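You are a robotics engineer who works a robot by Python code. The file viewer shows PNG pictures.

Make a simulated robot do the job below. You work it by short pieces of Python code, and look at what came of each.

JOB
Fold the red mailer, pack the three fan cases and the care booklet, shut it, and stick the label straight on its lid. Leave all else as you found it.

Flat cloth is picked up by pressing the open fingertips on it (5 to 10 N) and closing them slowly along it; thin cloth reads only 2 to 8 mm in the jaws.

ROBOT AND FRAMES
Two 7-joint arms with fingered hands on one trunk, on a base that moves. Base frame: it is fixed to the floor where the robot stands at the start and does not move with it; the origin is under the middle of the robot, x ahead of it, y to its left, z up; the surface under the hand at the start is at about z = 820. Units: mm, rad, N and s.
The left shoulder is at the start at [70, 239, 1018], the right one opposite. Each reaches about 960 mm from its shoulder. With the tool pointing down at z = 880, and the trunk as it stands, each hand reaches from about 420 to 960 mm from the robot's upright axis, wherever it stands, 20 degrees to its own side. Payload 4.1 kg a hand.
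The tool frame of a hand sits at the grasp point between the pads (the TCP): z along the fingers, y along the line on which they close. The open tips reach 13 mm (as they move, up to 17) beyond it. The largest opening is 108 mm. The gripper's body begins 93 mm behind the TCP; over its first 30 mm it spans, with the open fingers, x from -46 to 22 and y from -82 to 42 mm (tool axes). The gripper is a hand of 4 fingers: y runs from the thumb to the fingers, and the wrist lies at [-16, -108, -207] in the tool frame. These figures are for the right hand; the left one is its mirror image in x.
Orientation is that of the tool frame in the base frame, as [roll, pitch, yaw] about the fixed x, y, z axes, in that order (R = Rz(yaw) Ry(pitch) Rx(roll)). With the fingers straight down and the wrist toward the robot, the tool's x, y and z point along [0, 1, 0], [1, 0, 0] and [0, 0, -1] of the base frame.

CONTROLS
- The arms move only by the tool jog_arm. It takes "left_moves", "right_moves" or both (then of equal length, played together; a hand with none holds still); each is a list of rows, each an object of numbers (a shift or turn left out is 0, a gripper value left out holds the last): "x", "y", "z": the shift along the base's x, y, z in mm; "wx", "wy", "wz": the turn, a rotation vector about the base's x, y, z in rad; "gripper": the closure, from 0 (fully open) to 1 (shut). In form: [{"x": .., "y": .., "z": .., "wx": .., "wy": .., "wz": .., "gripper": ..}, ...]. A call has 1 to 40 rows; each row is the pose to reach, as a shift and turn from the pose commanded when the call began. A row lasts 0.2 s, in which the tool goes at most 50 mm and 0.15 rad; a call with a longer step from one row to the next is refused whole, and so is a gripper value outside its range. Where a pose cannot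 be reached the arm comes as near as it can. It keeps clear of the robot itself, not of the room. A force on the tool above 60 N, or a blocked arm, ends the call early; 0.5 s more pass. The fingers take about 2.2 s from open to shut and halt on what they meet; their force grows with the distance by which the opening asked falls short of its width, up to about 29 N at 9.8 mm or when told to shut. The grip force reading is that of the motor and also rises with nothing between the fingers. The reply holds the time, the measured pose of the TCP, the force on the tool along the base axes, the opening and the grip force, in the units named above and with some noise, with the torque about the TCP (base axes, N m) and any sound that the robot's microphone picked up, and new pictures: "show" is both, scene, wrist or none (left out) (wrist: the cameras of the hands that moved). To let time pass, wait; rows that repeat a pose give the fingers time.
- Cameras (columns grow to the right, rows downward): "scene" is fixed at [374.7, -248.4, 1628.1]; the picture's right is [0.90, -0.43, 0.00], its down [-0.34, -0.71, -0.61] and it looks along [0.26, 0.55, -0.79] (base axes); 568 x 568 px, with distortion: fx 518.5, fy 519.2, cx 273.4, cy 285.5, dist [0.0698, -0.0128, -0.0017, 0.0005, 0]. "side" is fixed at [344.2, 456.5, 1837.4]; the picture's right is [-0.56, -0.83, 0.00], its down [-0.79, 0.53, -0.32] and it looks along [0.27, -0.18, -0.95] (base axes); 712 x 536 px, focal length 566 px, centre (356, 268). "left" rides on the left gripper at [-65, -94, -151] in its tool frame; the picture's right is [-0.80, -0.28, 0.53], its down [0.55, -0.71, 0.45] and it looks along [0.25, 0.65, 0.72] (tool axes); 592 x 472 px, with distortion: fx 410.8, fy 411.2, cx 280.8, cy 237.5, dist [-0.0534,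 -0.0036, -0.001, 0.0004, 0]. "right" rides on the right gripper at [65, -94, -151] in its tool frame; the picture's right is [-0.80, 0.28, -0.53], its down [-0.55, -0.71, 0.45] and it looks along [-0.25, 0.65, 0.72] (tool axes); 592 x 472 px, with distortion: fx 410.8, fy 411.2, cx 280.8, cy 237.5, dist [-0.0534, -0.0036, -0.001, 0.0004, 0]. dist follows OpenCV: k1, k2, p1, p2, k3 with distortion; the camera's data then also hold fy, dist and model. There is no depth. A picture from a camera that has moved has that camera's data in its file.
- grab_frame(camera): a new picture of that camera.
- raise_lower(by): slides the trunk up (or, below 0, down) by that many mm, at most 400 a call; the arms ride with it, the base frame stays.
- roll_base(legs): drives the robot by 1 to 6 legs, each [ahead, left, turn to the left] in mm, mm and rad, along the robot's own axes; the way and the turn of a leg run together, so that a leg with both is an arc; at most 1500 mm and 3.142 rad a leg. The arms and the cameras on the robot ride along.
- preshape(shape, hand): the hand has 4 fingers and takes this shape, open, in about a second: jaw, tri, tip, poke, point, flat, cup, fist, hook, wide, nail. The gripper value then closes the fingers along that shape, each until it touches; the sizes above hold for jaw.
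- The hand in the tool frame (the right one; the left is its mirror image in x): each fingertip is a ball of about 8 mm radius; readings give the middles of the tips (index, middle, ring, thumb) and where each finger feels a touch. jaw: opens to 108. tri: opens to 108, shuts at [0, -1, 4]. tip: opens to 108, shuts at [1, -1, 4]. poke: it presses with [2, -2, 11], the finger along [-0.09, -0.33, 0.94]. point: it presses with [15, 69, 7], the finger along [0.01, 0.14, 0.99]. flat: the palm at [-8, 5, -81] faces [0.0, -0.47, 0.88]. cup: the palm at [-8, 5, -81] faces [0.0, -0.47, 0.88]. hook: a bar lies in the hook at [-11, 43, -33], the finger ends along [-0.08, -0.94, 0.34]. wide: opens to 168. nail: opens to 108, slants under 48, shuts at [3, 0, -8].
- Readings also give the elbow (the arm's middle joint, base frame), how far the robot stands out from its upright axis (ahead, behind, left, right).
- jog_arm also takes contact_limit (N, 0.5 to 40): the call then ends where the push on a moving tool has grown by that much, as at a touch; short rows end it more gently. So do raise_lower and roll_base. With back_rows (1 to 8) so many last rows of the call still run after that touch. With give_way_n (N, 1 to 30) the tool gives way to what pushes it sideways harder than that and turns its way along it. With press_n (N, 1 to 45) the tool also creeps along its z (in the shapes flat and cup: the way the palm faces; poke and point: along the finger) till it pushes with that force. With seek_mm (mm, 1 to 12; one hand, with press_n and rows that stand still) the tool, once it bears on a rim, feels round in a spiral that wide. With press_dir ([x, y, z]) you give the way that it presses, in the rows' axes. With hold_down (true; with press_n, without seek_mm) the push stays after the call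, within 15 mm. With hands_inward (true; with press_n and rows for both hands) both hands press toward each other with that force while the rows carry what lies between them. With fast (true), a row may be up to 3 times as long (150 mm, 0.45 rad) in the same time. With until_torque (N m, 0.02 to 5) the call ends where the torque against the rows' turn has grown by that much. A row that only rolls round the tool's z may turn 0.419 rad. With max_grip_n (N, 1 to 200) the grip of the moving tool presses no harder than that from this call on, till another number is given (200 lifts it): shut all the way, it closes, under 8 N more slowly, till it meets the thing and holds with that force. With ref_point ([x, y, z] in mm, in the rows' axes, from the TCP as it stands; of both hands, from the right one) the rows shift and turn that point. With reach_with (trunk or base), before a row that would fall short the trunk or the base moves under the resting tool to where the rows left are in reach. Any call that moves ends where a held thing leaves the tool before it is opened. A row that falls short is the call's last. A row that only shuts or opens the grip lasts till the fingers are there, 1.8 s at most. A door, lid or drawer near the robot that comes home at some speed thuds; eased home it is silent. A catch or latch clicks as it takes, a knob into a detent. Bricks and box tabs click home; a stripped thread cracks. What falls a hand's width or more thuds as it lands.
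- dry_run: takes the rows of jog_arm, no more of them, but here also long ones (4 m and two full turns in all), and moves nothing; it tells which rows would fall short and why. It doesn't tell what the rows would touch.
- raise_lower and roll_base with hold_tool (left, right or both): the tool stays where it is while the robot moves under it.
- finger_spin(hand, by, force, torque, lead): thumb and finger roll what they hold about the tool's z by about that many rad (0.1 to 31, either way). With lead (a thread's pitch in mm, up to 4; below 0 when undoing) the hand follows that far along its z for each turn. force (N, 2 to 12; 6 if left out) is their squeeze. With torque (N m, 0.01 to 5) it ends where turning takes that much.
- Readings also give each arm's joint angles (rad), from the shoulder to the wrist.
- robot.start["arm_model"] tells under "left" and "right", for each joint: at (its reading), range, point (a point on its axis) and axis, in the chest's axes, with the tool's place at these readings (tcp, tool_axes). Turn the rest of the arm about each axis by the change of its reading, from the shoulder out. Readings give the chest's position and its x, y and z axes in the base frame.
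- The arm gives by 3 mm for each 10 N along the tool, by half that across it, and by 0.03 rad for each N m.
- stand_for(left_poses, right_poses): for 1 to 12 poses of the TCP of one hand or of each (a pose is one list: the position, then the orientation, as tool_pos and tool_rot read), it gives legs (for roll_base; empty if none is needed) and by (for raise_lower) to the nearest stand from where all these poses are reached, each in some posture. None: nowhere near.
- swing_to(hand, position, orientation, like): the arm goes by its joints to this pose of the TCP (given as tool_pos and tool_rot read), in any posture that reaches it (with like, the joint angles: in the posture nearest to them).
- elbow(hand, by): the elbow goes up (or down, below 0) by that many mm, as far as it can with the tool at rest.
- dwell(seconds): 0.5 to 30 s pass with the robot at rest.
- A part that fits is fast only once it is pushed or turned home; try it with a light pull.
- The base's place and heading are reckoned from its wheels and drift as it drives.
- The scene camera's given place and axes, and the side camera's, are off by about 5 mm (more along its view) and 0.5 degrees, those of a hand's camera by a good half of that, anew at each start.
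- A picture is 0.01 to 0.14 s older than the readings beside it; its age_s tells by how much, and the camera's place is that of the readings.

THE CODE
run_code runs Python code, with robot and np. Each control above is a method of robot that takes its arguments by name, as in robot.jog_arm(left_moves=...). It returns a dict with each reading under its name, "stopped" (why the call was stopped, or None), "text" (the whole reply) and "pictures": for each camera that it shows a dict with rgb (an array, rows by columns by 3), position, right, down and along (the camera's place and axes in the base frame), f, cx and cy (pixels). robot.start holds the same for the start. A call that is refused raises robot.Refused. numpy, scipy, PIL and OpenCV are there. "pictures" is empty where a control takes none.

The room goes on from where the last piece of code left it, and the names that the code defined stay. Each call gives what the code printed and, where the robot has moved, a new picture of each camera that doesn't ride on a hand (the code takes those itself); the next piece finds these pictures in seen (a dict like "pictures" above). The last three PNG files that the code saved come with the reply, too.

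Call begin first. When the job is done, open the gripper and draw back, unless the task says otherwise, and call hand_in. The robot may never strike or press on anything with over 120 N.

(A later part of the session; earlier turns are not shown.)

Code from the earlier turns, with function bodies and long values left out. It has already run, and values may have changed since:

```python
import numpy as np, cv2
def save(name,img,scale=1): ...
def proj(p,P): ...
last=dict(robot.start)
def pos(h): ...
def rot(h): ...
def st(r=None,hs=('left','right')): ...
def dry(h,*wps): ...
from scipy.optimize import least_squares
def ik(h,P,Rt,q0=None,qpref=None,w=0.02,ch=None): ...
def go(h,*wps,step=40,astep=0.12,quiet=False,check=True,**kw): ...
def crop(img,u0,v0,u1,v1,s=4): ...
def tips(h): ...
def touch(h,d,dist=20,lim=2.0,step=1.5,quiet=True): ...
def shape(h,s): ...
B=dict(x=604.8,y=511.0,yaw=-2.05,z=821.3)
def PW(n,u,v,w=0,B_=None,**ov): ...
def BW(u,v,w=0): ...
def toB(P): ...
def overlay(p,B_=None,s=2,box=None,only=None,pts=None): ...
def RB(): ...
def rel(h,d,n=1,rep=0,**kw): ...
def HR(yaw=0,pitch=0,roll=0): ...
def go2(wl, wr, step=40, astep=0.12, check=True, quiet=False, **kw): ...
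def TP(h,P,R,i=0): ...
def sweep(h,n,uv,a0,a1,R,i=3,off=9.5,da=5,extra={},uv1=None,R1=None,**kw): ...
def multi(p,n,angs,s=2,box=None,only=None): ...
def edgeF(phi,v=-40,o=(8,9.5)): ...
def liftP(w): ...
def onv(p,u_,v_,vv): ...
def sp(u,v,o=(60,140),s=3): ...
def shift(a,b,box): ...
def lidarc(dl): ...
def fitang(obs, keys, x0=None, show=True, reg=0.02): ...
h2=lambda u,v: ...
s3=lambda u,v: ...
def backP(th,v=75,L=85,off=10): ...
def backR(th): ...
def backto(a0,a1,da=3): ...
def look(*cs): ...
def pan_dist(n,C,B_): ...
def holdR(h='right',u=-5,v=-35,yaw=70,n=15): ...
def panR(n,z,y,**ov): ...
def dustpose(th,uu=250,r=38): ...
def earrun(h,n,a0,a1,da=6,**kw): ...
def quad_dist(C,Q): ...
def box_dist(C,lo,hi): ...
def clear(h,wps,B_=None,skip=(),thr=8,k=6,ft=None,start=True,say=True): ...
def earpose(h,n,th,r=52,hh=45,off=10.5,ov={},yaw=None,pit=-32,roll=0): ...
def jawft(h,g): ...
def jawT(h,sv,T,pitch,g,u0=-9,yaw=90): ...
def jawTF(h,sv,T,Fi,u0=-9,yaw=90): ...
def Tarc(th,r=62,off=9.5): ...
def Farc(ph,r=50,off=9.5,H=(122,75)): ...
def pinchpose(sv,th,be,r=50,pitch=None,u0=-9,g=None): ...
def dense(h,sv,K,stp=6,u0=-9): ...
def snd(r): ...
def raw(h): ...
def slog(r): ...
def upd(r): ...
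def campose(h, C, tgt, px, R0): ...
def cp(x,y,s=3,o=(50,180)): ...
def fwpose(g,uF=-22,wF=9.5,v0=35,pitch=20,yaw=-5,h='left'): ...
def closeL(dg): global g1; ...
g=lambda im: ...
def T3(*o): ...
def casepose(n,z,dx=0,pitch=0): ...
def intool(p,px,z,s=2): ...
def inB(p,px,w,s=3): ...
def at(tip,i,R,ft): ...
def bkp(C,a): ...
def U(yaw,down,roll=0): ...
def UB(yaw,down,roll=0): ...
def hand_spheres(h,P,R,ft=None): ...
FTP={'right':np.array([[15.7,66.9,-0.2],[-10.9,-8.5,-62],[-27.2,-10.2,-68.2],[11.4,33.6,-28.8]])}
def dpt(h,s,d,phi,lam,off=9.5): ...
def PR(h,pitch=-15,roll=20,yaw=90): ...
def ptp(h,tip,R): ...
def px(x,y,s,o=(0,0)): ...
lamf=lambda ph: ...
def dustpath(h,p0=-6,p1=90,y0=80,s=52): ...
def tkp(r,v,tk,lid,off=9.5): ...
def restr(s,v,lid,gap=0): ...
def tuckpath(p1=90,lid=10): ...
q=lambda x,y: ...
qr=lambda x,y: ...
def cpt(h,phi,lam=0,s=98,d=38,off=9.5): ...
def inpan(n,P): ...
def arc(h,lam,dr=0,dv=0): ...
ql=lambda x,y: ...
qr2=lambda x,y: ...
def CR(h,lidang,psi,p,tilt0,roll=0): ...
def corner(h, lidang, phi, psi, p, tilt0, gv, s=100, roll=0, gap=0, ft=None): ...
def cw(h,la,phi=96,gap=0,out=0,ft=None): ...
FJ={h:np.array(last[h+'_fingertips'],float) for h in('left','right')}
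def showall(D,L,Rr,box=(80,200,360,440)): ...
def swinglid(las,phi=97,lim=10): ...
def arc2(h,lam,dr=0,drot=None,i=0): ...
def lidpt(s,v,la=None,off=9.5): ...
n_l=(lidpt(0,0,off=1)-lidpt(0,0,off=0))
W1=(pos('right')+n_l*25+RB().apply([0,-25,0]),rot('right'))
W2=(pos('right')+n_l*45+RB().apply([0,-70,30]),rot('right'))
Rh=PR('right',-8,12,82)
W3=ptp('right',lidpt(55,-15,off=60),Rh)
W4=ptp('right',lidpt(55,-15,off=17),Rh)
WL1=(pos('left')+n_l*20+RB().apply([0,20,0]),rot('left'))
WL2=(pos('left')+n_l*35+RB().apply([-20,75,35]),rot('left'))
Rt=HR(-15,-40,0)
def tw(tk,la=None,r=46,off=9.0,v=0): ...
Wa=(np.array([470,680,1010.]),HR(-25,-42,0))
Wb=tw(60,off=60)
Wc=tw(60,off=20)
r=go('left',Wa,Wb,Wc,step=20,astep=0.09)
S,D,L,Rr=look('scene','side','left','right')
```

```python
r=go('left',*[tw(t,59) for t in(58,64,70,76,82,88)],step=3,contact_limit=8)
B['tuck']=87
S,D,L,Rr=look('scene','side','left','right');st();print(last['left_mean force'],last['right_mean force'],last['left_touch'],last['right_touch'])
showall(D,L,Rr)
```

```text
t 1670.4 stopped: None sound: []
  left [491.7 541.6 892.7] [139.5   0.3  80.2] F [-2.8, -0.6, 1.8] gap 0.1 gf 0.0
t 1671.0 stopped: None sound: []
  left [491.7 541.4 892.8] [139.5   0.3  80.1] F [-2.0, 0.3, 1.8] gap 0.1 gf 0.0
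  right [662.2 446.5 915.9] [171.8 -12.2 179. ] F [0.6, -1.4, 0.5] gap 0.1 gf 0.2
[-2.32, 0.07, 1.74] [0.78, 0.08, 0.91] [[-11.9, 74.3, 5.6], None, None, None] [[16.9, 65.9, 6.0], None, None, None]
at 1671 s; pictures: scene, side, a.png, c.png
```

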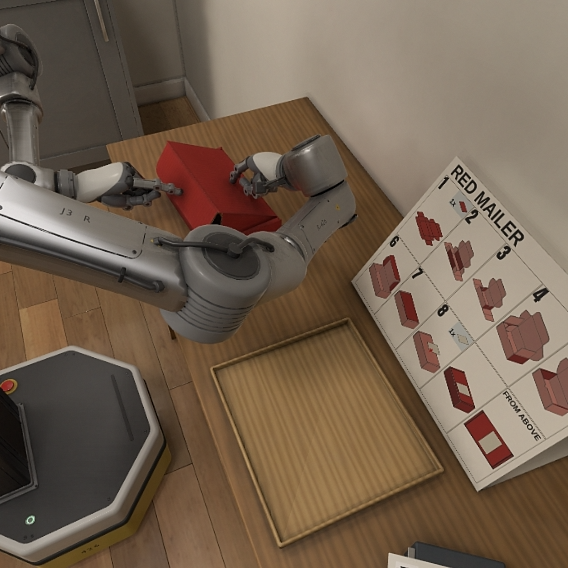

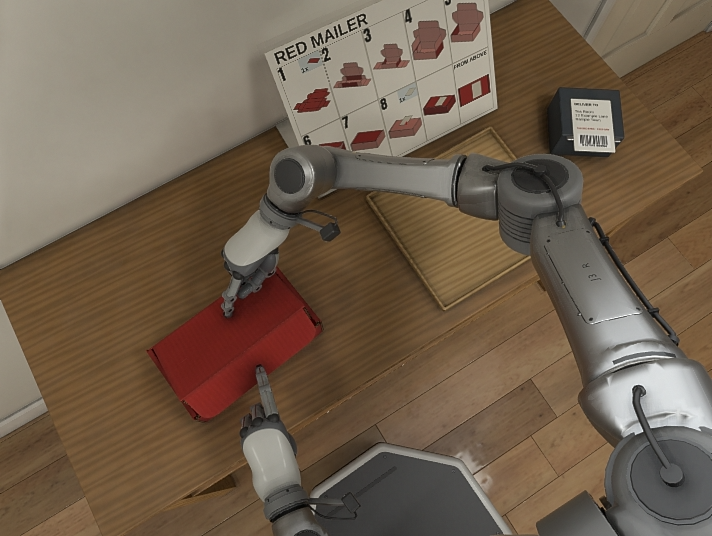

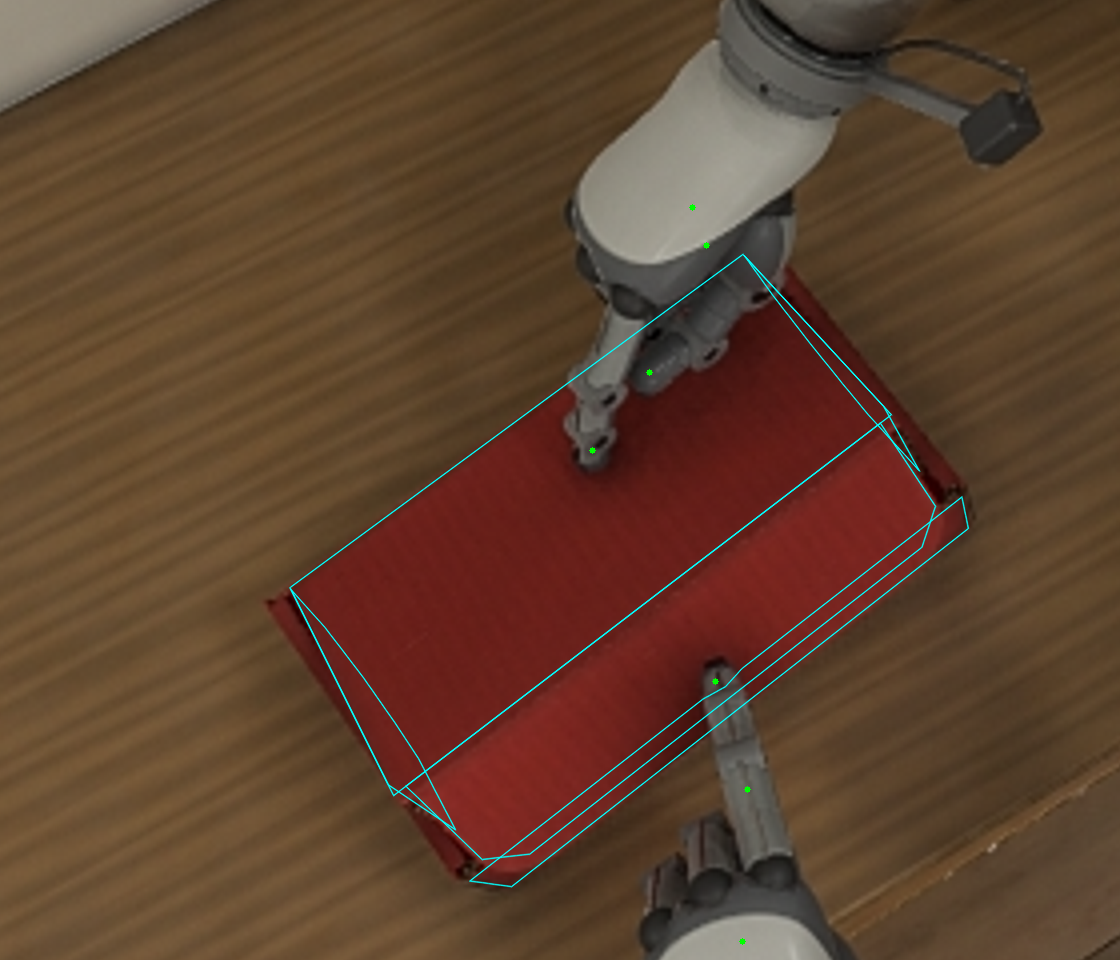

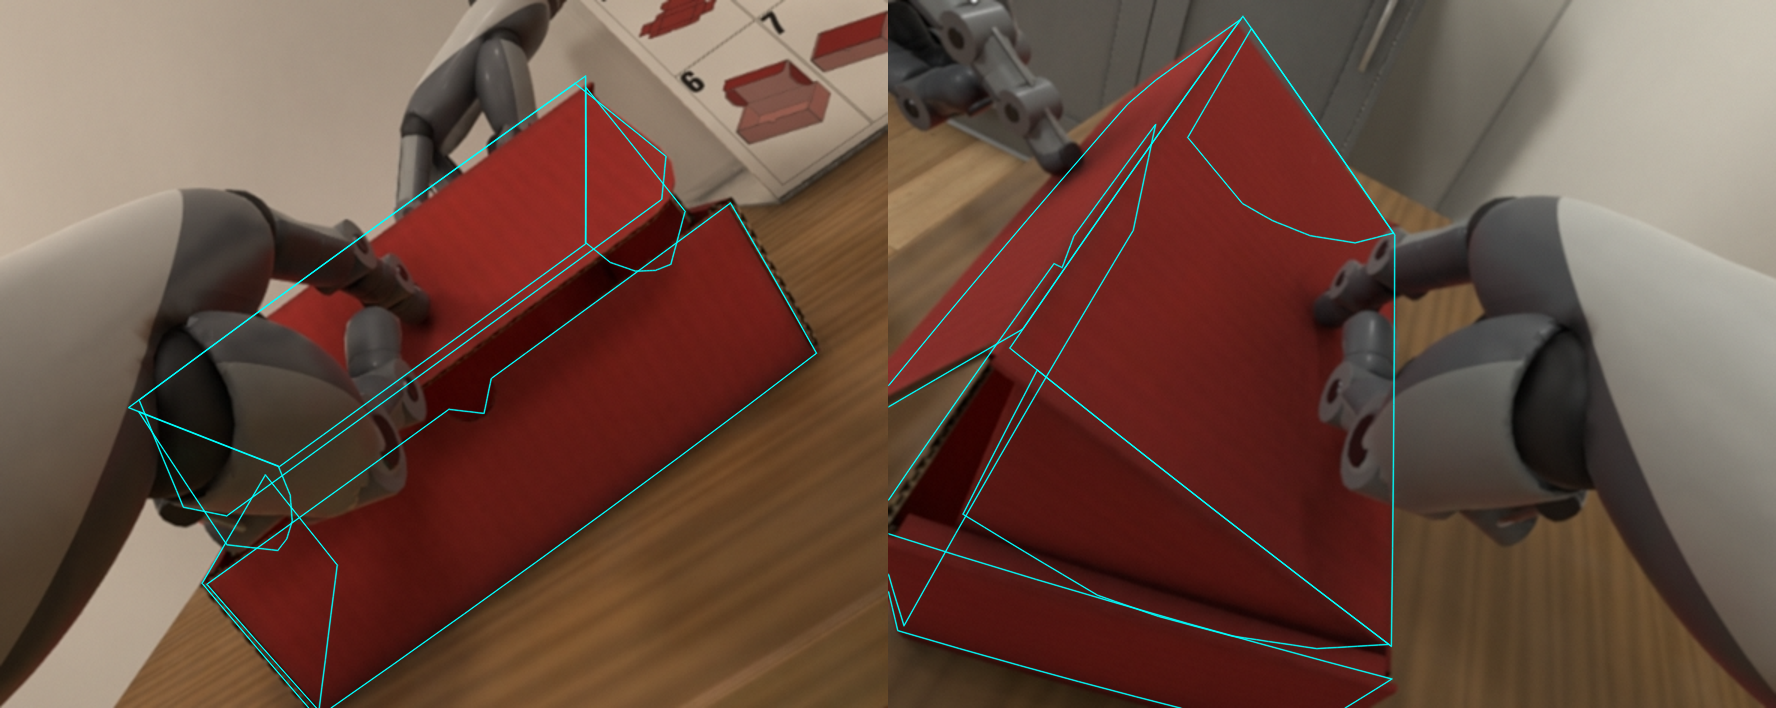

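```python
def fitl(obs,lines,keys,reg=0.02):
    x0=np.array([B[k] for k in keys],float)
    def f(x):
        Bq={**B,**dict(zip(keys,x))};e=[proj(p,PW(n,u,v,0,Bq))[0]-np.array(px_) for p,n,u,v,px_ in obs]
        for p,n,a,b,w,px_ in lines:
            Q=proj(p,np.array([PW(n,*(np.array(a)+(np.array(b)-np.array(a))*t),w,Bq) for t in np.linspace(0,1,30)]))
            dd=np.linalg.norm(Q-px_,axis=1);j=min(max(int(np.argmin(dd)),1),28);t_=Q[j+1]-Q[j-1];t_/=np.linalg.norm(t_);d=np.array(px_)-Q[j]
            e.append([t_[0]*d[1]-t_[1]*d[0]])
        return np.r_[np.concatenate(e),(x-x0)*reg]
    r=least_squares(f,x0,loss='soft_l1',diff_step=1e-4);B.update({k:float(round(v,2)) for k,v in zip(keys,r.x)});print({k:B[k] for k in keys},r.fun[:-len(keys)].round(1))
save('a.png',g(crop(L['rgb'],270,40,570,330,4)),1)
save('b.png',g(crop(Rr['rgb'],0,0,360,472,2)),1)
```

```text
at 1671 s; pictures: a.png, b.png
```

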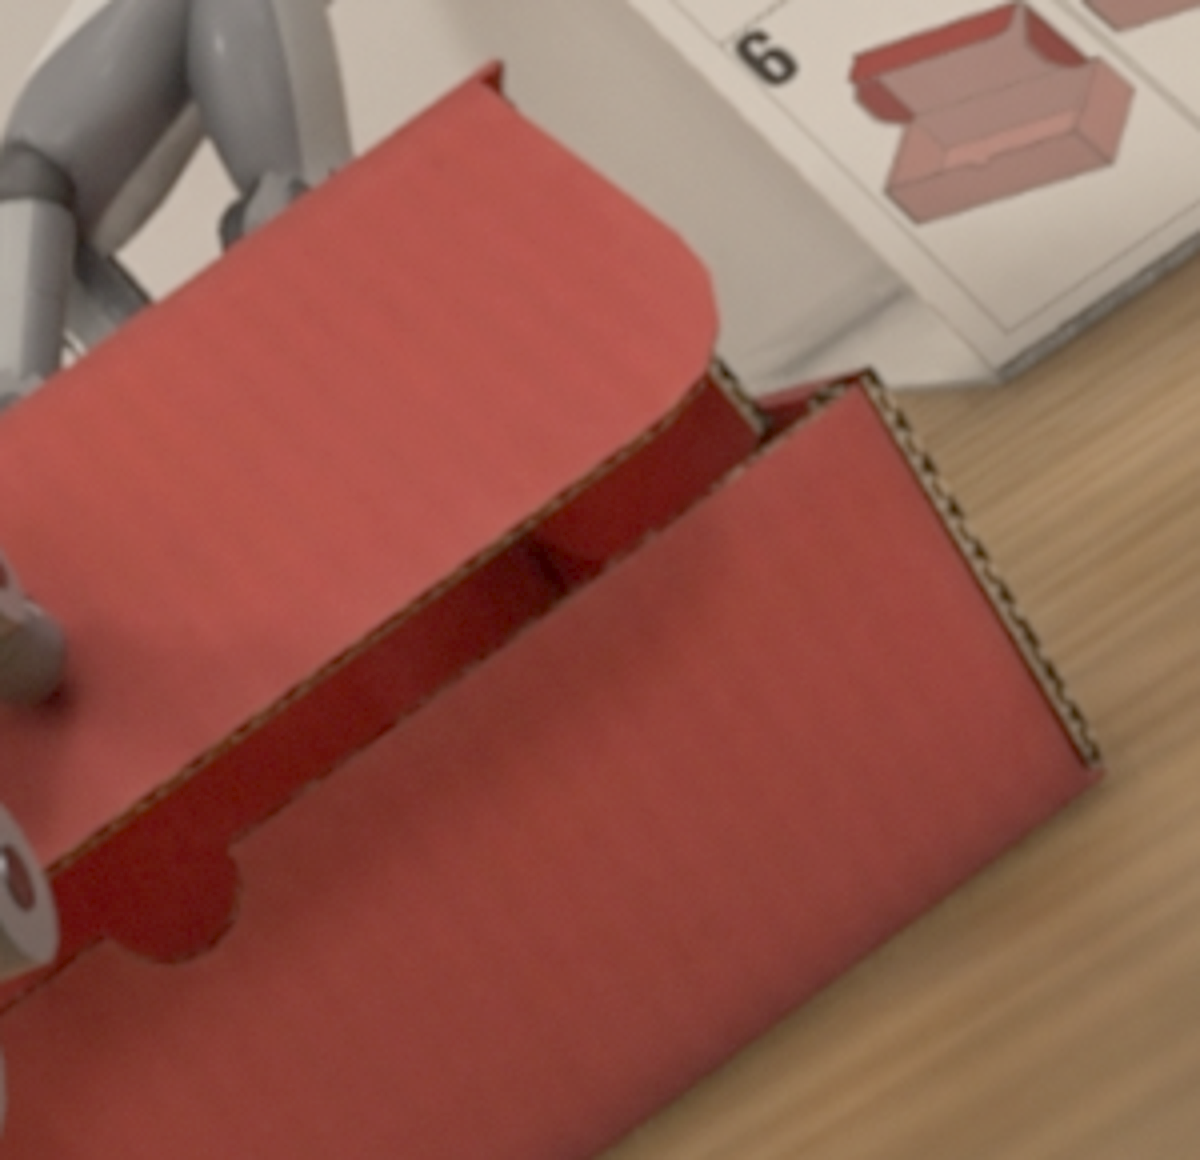

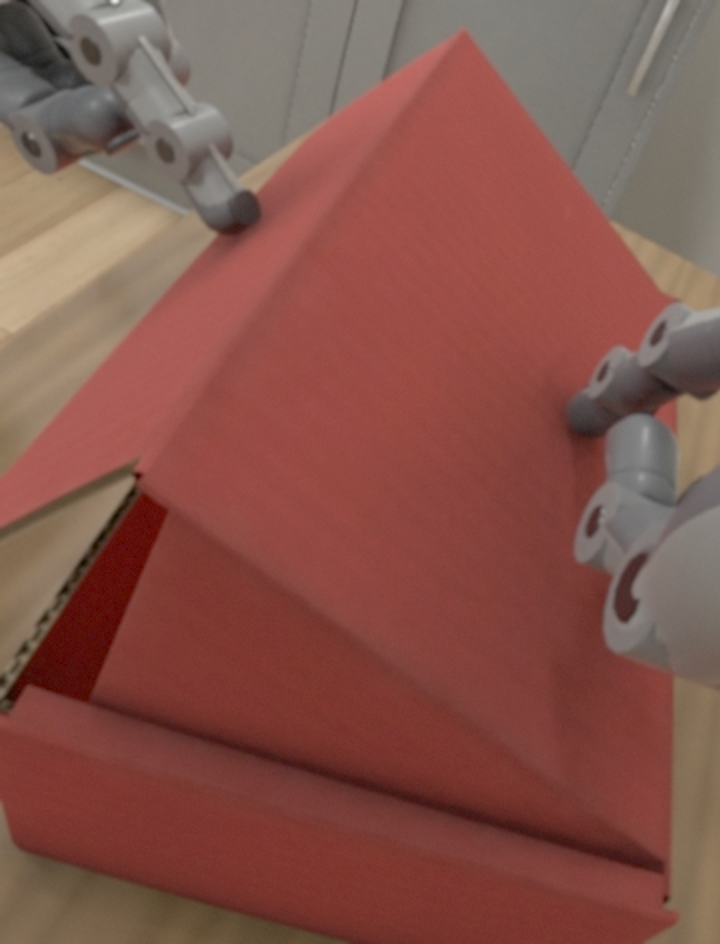

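```python
o4=(270,40);a4=lambda x,y:px(x,y,4,o4);b2=lambda x,y:px(x,y,2)
obs=[(L,'lid',284.5,-117.5,a4(497,64)),(L,'front',-144.5,-125.5,a4(865,380)),(L,'front',-71.5,-125.5,a4(1096,770)),(Rr,'lid',284.5,-117.5,b2(138,476)),(Rr,'lid',284.5,117.5,b2(464,31)),(Rr,'lid',144.5,-117.5,b2(666,870)),(Rr,'floor',-72.5,-127.5,b2(15,848))]
lines=[(L,'tuck',(351.5,-98),(351.5,98),0,a4(620,455)),(L,'tuck',(351.5,-98),(351.5,98),0,a4(100,835)),(L,'tuck',(284.5,-112),(338,-112),0,a4(660,220)),(Rr,'tuck',(284.5,-112),(345,-112),0,b2(5,530)),
(L,'front',(-144.5,-125),(-144.5,125),0,a4(300,797))]
fitl(obs,lines,['x','y','yaw','lid','tuck'])
print('edge',toB(PW('tuck',351.5,0,-1.5)).round(1),'finger in tuck',(inpan('tuck',tips('left')[0])-[284.5,0,0]).round(1),'wall top in',toB(PW('front',-144.5,50,1.5)).round(1),(inpan('lid',tips('right')[0])-[144.5,0,0]).round(1))
for tk in(85,90,95,100,105,108): print(tk,toB(PW('tuck',351.5,0,-1.5,tuck=tk)).round(1),toB(PW('tuck',351.5,0,1.5,tuck=tk)).round(1))
```

```text
{'x': 620.62, 'y': 525.64, 'yaw': 4.9, 'lid': 61.39, 'tuck': 82.78} [ 2.  -0.9  1.   0.3  0.7  3.1  0.4  0.9  0.3  0.7  1.7 -2.5 -2.  -4.2 -0.1 -0.4 -0.3  0.1  0. ]
edge [-90.4   0.   89.3] finger in tuck [41.3 -0.5 -9.5] wall top in [-72.5  50.   73. ] [ 54.8 -15.4  -8. ]
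85 [-88.3  -0.   87.8] [-85.8   0.   86.1]
90 [-83.4  -0.   84.6] [-80.8   0.   83.1]
95 [-78.3  -0.   81.8] [-75.5  -0.   80.5]
100 [-72.9   0.   79.5] [-70.1   0.   78.5]
105 [-67.3  -0.   77.6] [-64.4   0.   76.9]
108 [-63.9  -0.   76.8] [-61.   -0.   76.2]
at 1671 s; pictures: none, as the robot has not moved
```

```python
def tmove(tks,las,r_=41.3):
    t0=tkp(r_,0,B['tuck'],B['lid']);return [(pos('left')+tkp(r_,0,t,l)-t0,rot('left')) for t,l in zip(tks,las)]
W=tmove([88,93,98,103,107],[61.2,61,60.8,60.7,60.7])
print([(w[0]-pos('left')).round(1) for w in W])
r=go('left',*W,step=2.5,contact_limit=6)
B['tuck']=105
S,D,L,Rr=look('scene','side','left','right');st();print(last['left_mean force'],last['right_mean force'],last['left_touch'],last['right_touch'])
save('a.png',np.hstack([overlay(L,s=1.5,only=('lid','front','tuck')),overlay(Rr,s=1.5,only=('lid','front','sR','tuck'))]),1)
save('b.png',g(crop(L['rgb'],260,0,560,320,4)),1)
save('c.png',g(crop(Rr['rgb'],0,0,360,472,2)),1)
```

```text
[array([ 2.7,  0.2, -2.3]), array([ 5.6,  0.5, -4.3]), array([ 8.7,  0.7, -6. ]), array([11.8,  1. , -7.8]), array([14.4,  1.2, -9.2])]
t 1673.5 stopped: None sound: []
  left [505.8 541.8 882.5] [139.5   0.3  80.1] F [-5.0, -0.1, 0.3] gap 0.1 gf 0.0
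t 1674.1 stopped: None sound: []
  left [505.7 541.8 882.4] [139.6   0.2  80.2] F [-4.7, -0.9, 1.7] gap 0.1 gf 0.1
  right [662.  447.2 917. ] [171.6 -12.1 178.7] F [2.1, 0.0, 2.2] gap 103.9 gf 0.1
[-4.56, -0.13, 1.12] [2.4, 0.32, 2.01] [[-11.5, 73.6, 5.7], None, None, None] [[16.1, 66.7, 4.7], None, None, None]
at 1674 s; pictures: scene, side, a.png, b.png, c.png
```

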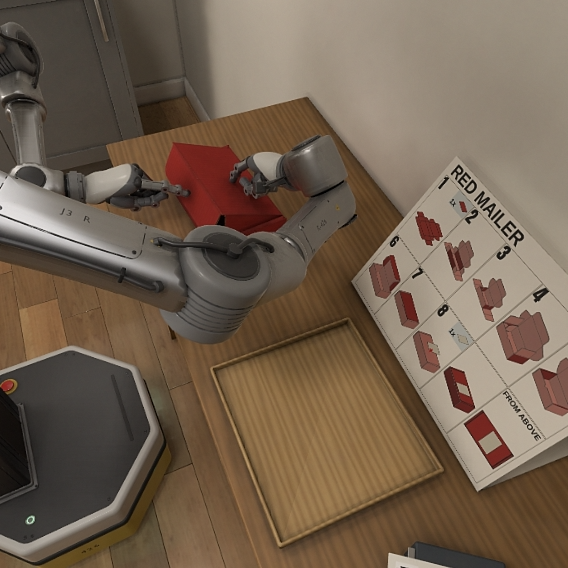

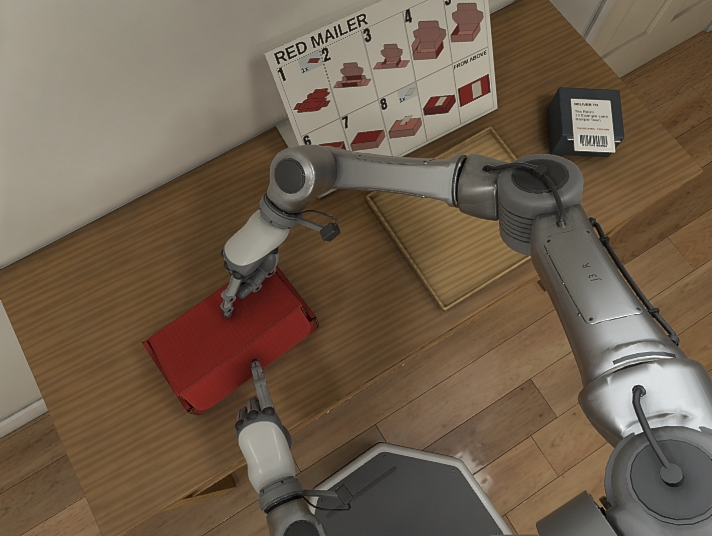

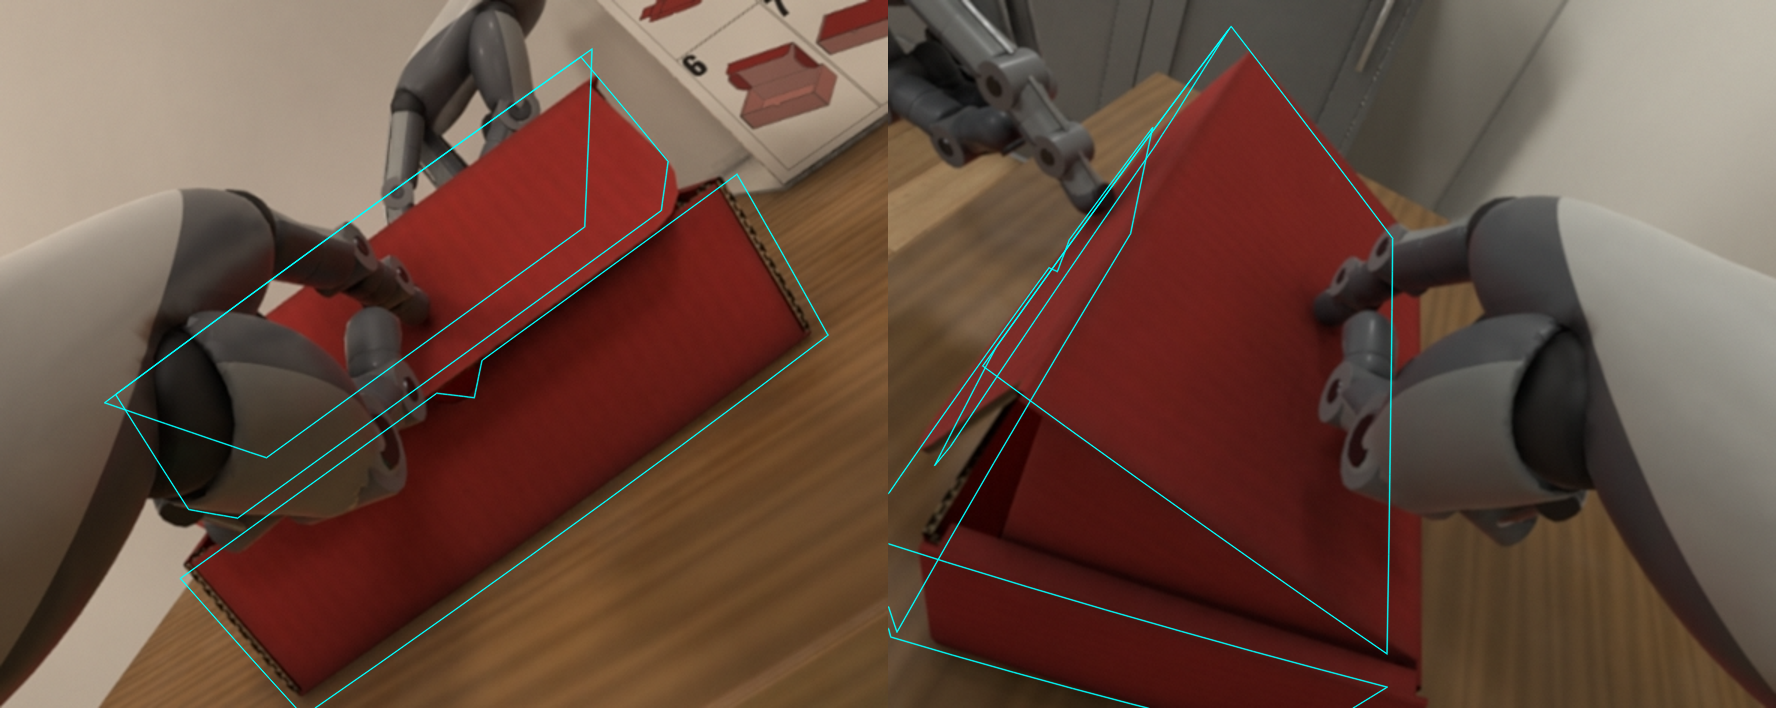

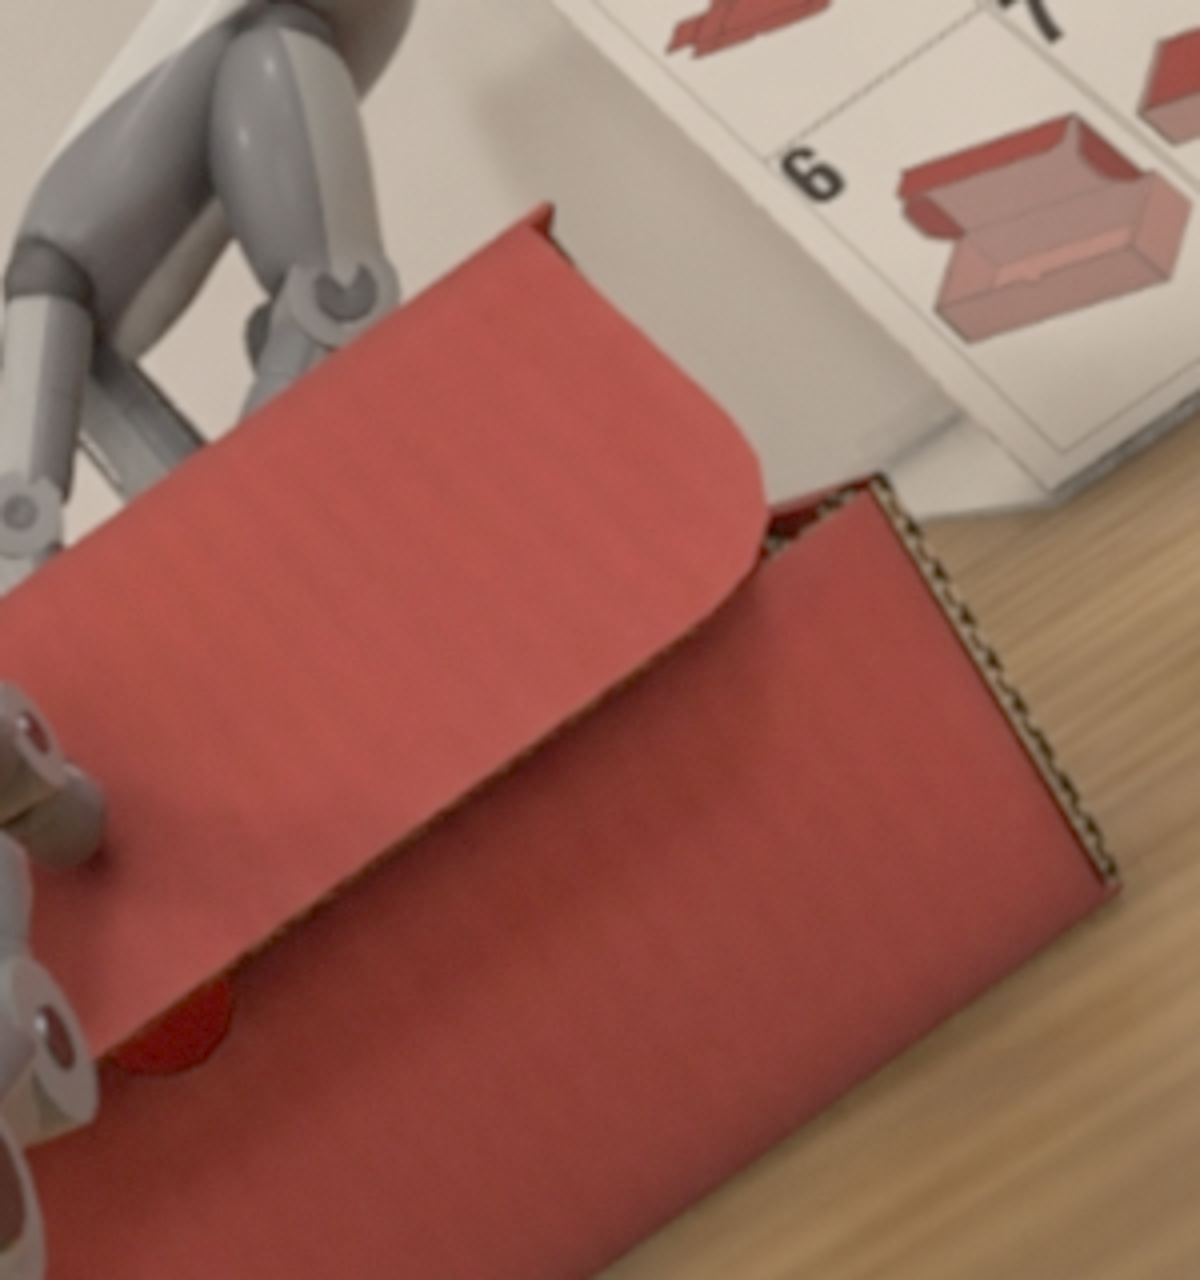

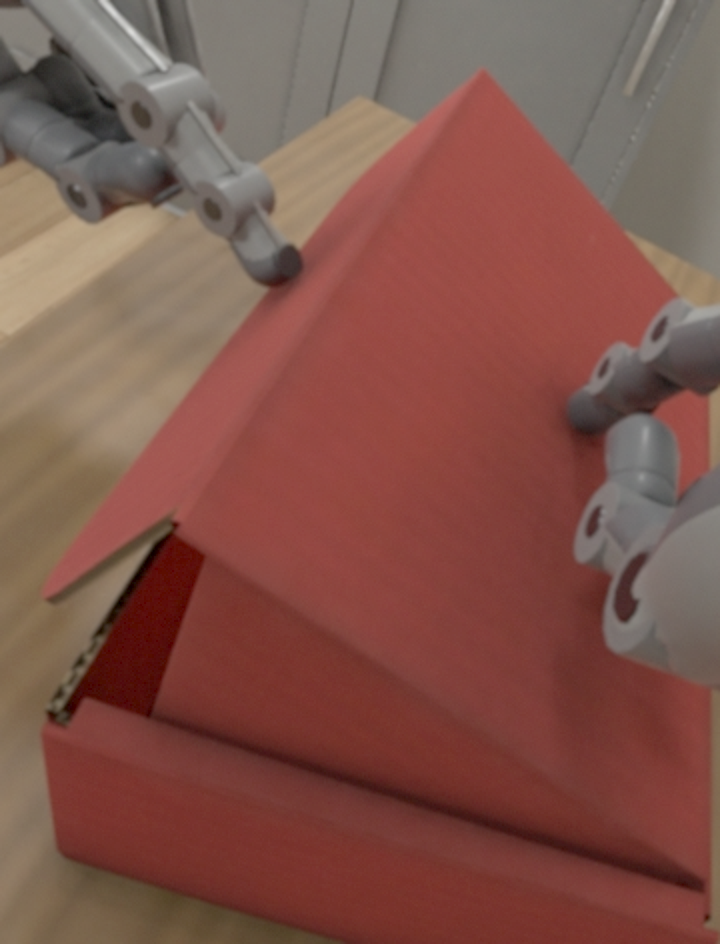

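```python
B['x']=632.5;B['lid']=65;B['tuck']=91
p0=pos('left')
r=go('left',(p0+RB().apply([-8,0,5]),None),(p0+RB().apply([-18,0,18]),None),(p0+RB().apply([-30,0,35]),None),(p0+RB().apply([-60,20,70]),None),step=6)
print(last['left_touch'],last['right_touch'])
p0=pos('right')
for k in (6,12,20,30):
    r=go('right',(p0+n_l*k,None),step=2,quiet=True);upd(robot.dwell(seconds=0.5));print(k,last['right_touch'],last['right_mean force'])
    if last['right_touch'] is None: break
S,D,L,Rr=look('scene','side','left','right');st()
save('a.png',np.hstack([g(L['rgb']),g(Rr['rgb'])]),1.5)
save('b.png',g(crop(D['rgb'],120,240,340,440,4)),1)
```

```text
t 1678.1 stopped: None sound: []
  left [446.1 557.6 951.3] [139.9   0.3  80.3] F [0.3, 0.0, 0.0] gap 0.1 gf 0.1
None [[17.2, 67.5, 4.8], None, None, None]
6 [[17.1, 66.0, 7.1], None, None, None] [-0.08, 0.4, 0.52]
12 None [0.28, 0.31, -0.05]
t 1681.7 stopped: None sound: []
  left [446.3 557.4 951. ] [139.9   0.3  80.3] F [1.0, -0.7, 0.3] gap 0.1 gf 0.1
  right [667.2 449.  925.9] [171.9 -12.2 179. ] F [-0.3, 0.3, -0.9] gap 0.0 gf 0.0
at 1682 s; pictures: scene, side, a.png, b.png
```

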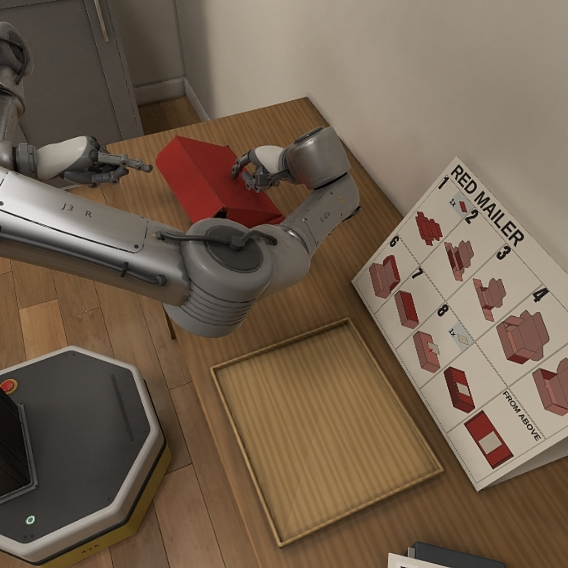

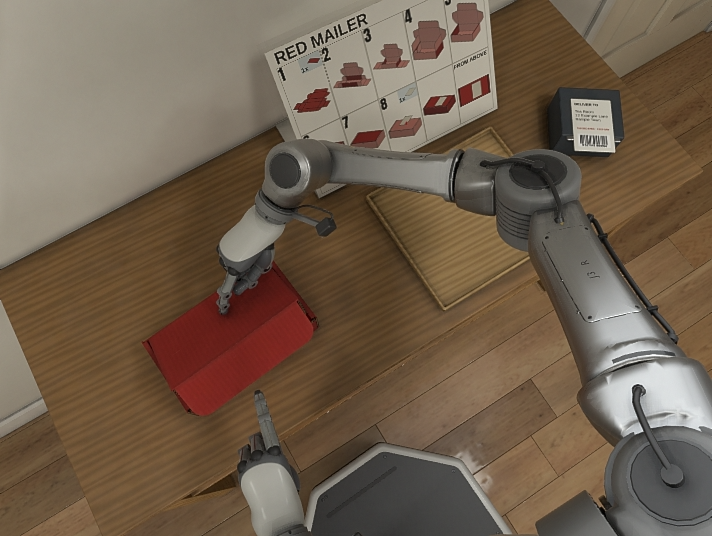

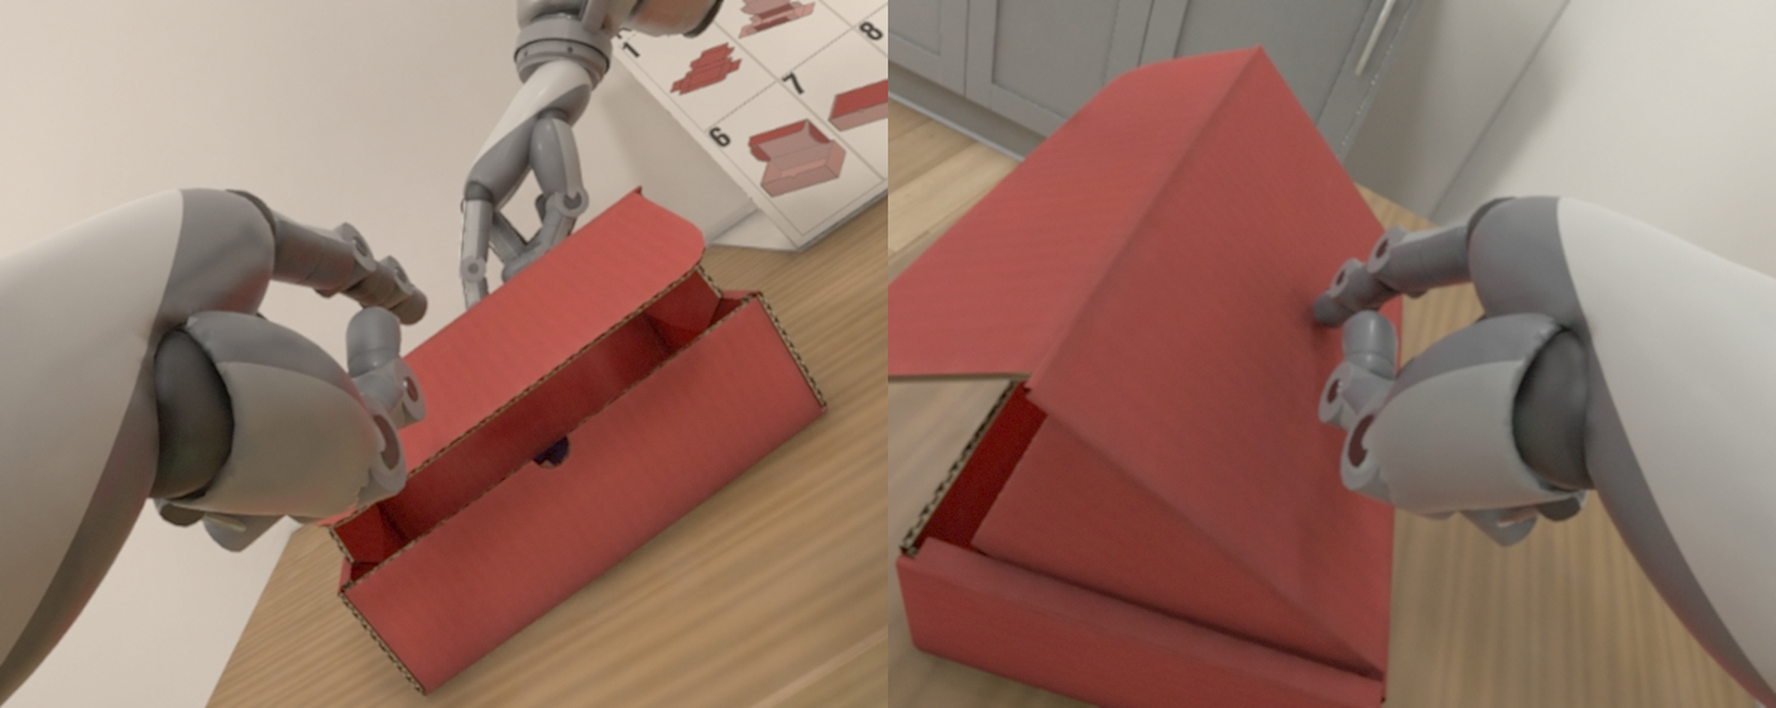

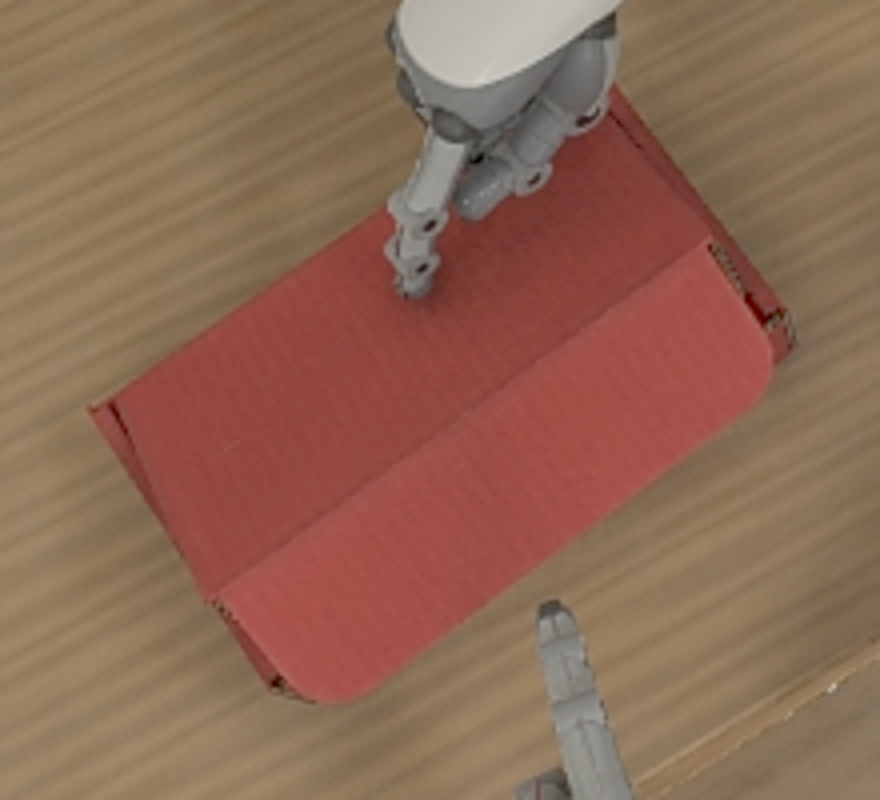

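```python
o5=(120,240)
obs=[(L,'lid',284.5,-117.5,q(638,188)),(L,'front',-144.5,-125.5,q(760,295)),(L,'front',-71.5,-125.5,q(825,409)),(L,'front',-144.5,125.5,q(343,593)),(L,'front',-71.5,125.5,q(426,693)),
(Rr,'lid',284.5,-117.5,qr(1028,390)),(Rr,'lid',284.5,117.5,qr(1259,48)),(Rr,'lid',144.5,-117.5,qr(1385,678)),(Rr,'floor',-72.5,-127.5,qr(915,648)),(Rr,'sR',-72.5,-201.5,qr(897,558))]
lines=[(L,'tuck',(351.5,-98),(351.5,98),0,q(660,297)),(L,'tuck',(351.5,-98),(351.5,98),0,q(430,458)),(Rr,'tuck',(284.5,-112),(345,-112),0,qr(895,377))]
B['lid']=58;B['tuck']=65
fitl(obs,lines,['x','y','yaw','lid','tuck'])
save('a.png',np.hstack([overlay(L,s=1.5,only=('lid','front','tuck')),overlay(Rr,s=1.5,only=('lid','front','sR','tuck'))]),1)
def pinch(tk,la,r_=42,s_=100,pit=None,v=0,off=9.0):
    t=toB(tkp(r_,v,tk,la,off));f=toB(lidpt(s_,v,la,off));d=f-t
    D_=np.hypot(d[0],d[2]);p_=-np.degrees(np.arctan2(d[2],d[0]));gv=(61-D_/2)/53.5
    R=HR(0,p_,0);ft=jawft('left',gv)
    return (BW(*t)-R.apply(ft[3]),R,float(gv)),p_
for tk,la in((60,57),(66,57),(80,57),(95,57),(107,57),(106,62),(103,66),(100,69)):
    w,p_=pinch(tk,la)
    print(tk,la,round(p_,1),round(w[2],2),w[0].round(0),toB(PW('tuck',351.5,0,-1.5,tuck=tk,lid=la)).round(1),clear('left',[w],{**B,'lid':la,'tuck':tk},ft=jawft('left',w[2]),start=False,say=False,thr=12,skip=('other',)))
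Rb=PR('right',-10,0,90)
for v in(-10,):
    wb=ptp('right',BW(73+8,v,50),Rb);print(clear('right',[wb],ft=FTP['right'],start=False,say=False,thr=20,skip=('other',)),wb[0])
    for R_ in(PR('right',-10,10,90),PR('right',-10,10,100),PR('right',-10,15,85)):
        wb=ptp('right',BW(73+8,v,50),R_);print(clear('right',[wb],ft=FTP['right'],start=False,say=False,thr=20,skip=('other',)),wb[0],np.round(ik('right',*wb)[0],2))
```

```text
{'x': 635.2, 'y': 526.9, 'yaw': 3.56, 'lid': 59.2, 'tuck': 62.31} [ 3.1  0.  -1.   1.7 -0.2  2.9  0.9  0.5  2.   0.3  0.4  4.6  0.7 -0.4  3.4 -0.2 -1.3 -1.5 -1.3 -2.  -2.   0.4  0.5]
60 57 3.3 0.39 [591. 520. 962.] [-104.2   -0.   123.2] {'lid': (-1.9, 'tip0', 0.0), 'tuck': (-0.5, 'tip3', 0.0)}
66 57 0.2 0.41 [591. 520. 960.] [-101.   -0.  117.] {'lid': (-1.8, 'tip0', 1.0), 'tuck': (-0.5, 'tip3', 0.0)}
80 57 -7.0 0.44 [593. 521. 956.] [-91.   0. 104.] {'lid': (-1.7, 'tip0', 0.0), 'tuck': (-0.5, 'tip3', 1.0)}
95 57 -14.8 0.5 [596. 521. 951.] [-77.1  -0.   93.3] {'lid': (-1.5, 'tip0', 0.0), 'tuck': (-0.5, 'tip3', 1.0)}
107 57 -21.0 0.55 [600. 522. 949.] [-64.4  -0.   87.6] {'lid': (-1.3, 'tip0', 1.0), 'tuck': (-0.5, 'tip3', 0.0)}
106 62 -25.5 0.54 [595. 522. 939.] [-66.2   0.   75.8] {'lid': (-1.3, 'tip0', 1.0), 'tuck': (-0.5, 'tip3', 1.0)}
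103 66 -27.9 0.53 [591. 521. 932.] [-69.5  -0.   66.9] {'lid': (-1.4, 'tip0', 0.0), 'tuck': (-0.5, 'tip3', 1.0)}
100 69 -29.3 0.52 [589. 521. 926.] [-72.5  -0.   60.1] {'front': (7.1, 'tip3', 1.0), 'lid': (-1.4, 'tip0', 1.0), 'tuck': (-0.5, 'tip3', 0.0)}
{'back': (-1.3, 'thk', 0.0), 'lid': (-0.8, 'thk', 1.0), 'ebR': (12.0, 'thk2', 1.0), 'dR': (8.9, 'thk2', 1.0), 'sR': (10.3, 'thk2', 1.0), 'rR': (10.8, 'thk2', 0.0), 'iR': (10.8, 'thk2', 0.0)} [735.69698926 455.99008807 859.17911677]
{'back': (-0.8, 'tip0', 1.0), 'lid': (4.1, 'f0', 1.0), 'ebR': (17.6, 'thk2', 0.0), 'dR': (15.6, 'thk2', 1.0), 'sR': (16.5, 'thk2', 1.0), 'rR': (18.0, 'thk2', 1.0), 'iR': (18.0, 'thk2', 1.0)} [735.39121871 456.4204306  856.63555514] [ 1.07  0.34 -1.57  0.46 -0.54  1.17  1.39]
{'back': (-0.8, 'tip0', 1.0), 'lid': (4.1, 'f0', 0.0)} [746.48561746 460.66779253 856.63555514] [ 1.19  0.19 -2.52  0.26  0.41  1.33  1.12]
{'back': (-0.8, 'tip0', 1.0), 'lid': (1.3, 'thk', 1.0), 'ebR': (12.9, 'thk2', 0.0), 'dR': (11.0, 'thk2', 1.0), 'sR': (11.7, 'thk2', 0.0), 'rR': (13.2, 'thk2', 1.0), 'iR': (13.2, 'thk2', 1.0)} [729.30749489 455.26468354 855.39136739] [ 1.06  0.34 -1.6   0.44 -0.48  1.18  1.47]
at 1682 s; pictures: a.png
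```

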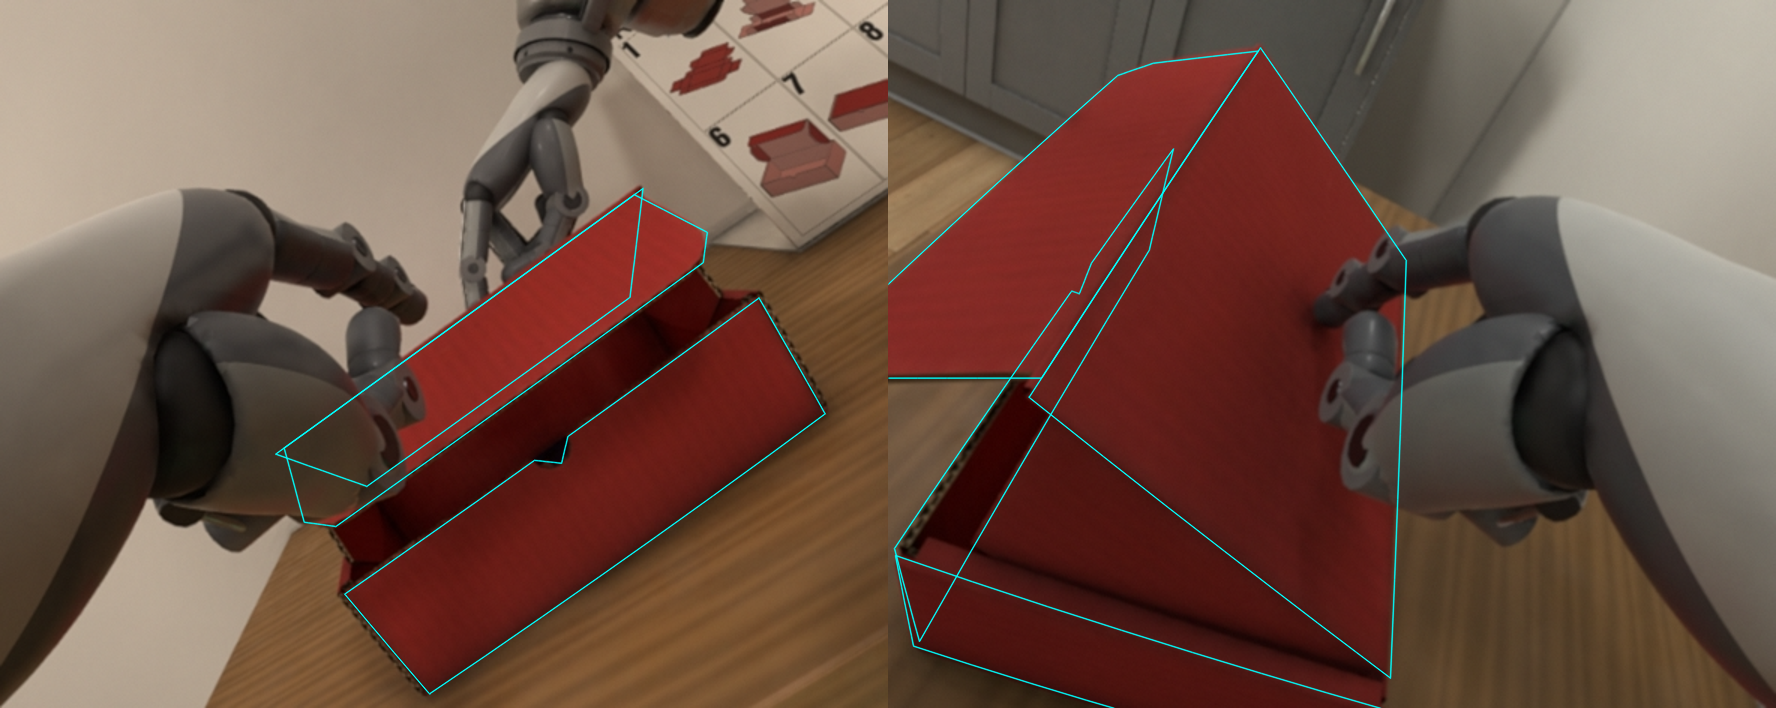

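```python
fc=jawft('right',1.0);fc[:,1]=[8,8,8,-9]
wL=pinch(100,59)[0];CL,rL,_=hand_spheres('left',wL[0],wL[1],jawft('left',wL[2]))
for ya,p_,ro in[(90,-10,0),(80,-10,0),(70,-5,0),(70,-5,8),(60,0,0),(60,0,10),(80,-15,5)]:
    R_=PR('right',p_,ro,ya)
    C,r_,nm=hand_spheres('right',np.zeros(3),R_,fc);tipsb=(R_.apply(fc))@RB().as_matrix()
    i=int(np.argmin(tipsb[:,0]));P=BW(73+8,0,52)-R_.apply(fc[i])
    C,r_,nm=hand_spheres('right',P,R_,fc);d=pan_dist('back',C,B)-r_;d2=pan_dist('lid',C,B)-r_
    o=(np.linalg.norm(C[:,None]-CL[None],axis=2)-rL[None]-r_[:,None]).min()
    print(ya,p_,ro,i,P.round(0),[(nm[j],round(d[j])) for j in np.argsort(d)[:4]],round(d2.min()),nm[int(np.argmin(d2))],round(o),np.round(ik('right',P,R_)[0],2))
```

```text
90 -10 0 0 [726. 524. 876.] [('f0', -2), ('f0', -2), ('tip0', -1), ('th', 4)] -2 f0 56 [ 1.    0.4  -1.28  0.81 -0.96  0.9   1.6 ]
80 -10 0 0 [724. 522. 876.] [('tip0', -1), ('f0', -1), ('th', 0), ('f0', 1)] 1 th 52 [ 0.98  0.47 -1.32  0.96 -1.    0.7   1.81]
70 -5 0 0 [722. 521. 877.] [('th', -5), ('tip0', -1), ('tip3', 1), ('f0', 1)] -4 th 45 [ 1.1   0.52 -1.53  1.08 -1.06  0.49  2.16]
70 -5 8 0 [723. 521. 875.] [('th', -2), ('tip0', -1), ('tip3', 1), ('f0', 3)] -1 th 57 [ 1.05  0.47 -1.41  0.94 -0.99  0.69  2.08]
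60 0 0 3 [721. 540. 876.] [('th', -7), ('tip3', -1), ('tip0', 1), ('th', 4)] -6 th -1 [ 0.91  0.4  -1.01  1.1  -1.87  0.81  2.67]
60 0 10 3 [721. 539. 876.] [('th', -4), ('tip3', -1), ('tip0', 1), ('th', 5)] -4 th 22 [ 1.17  0.45 -1.63  0.98 -0.96  0.54  2.39]
80 -15 5 0 [724. 522. 874.] [('tip0', -1), ('f0', 0), ('th', 1), ('th', 2)] 2 th 62 [ 0.95  0.43 -1.27  0.85 -0.86  0.81  1.67]
at 1682 s; pictures: none, as the robot has not moved
```

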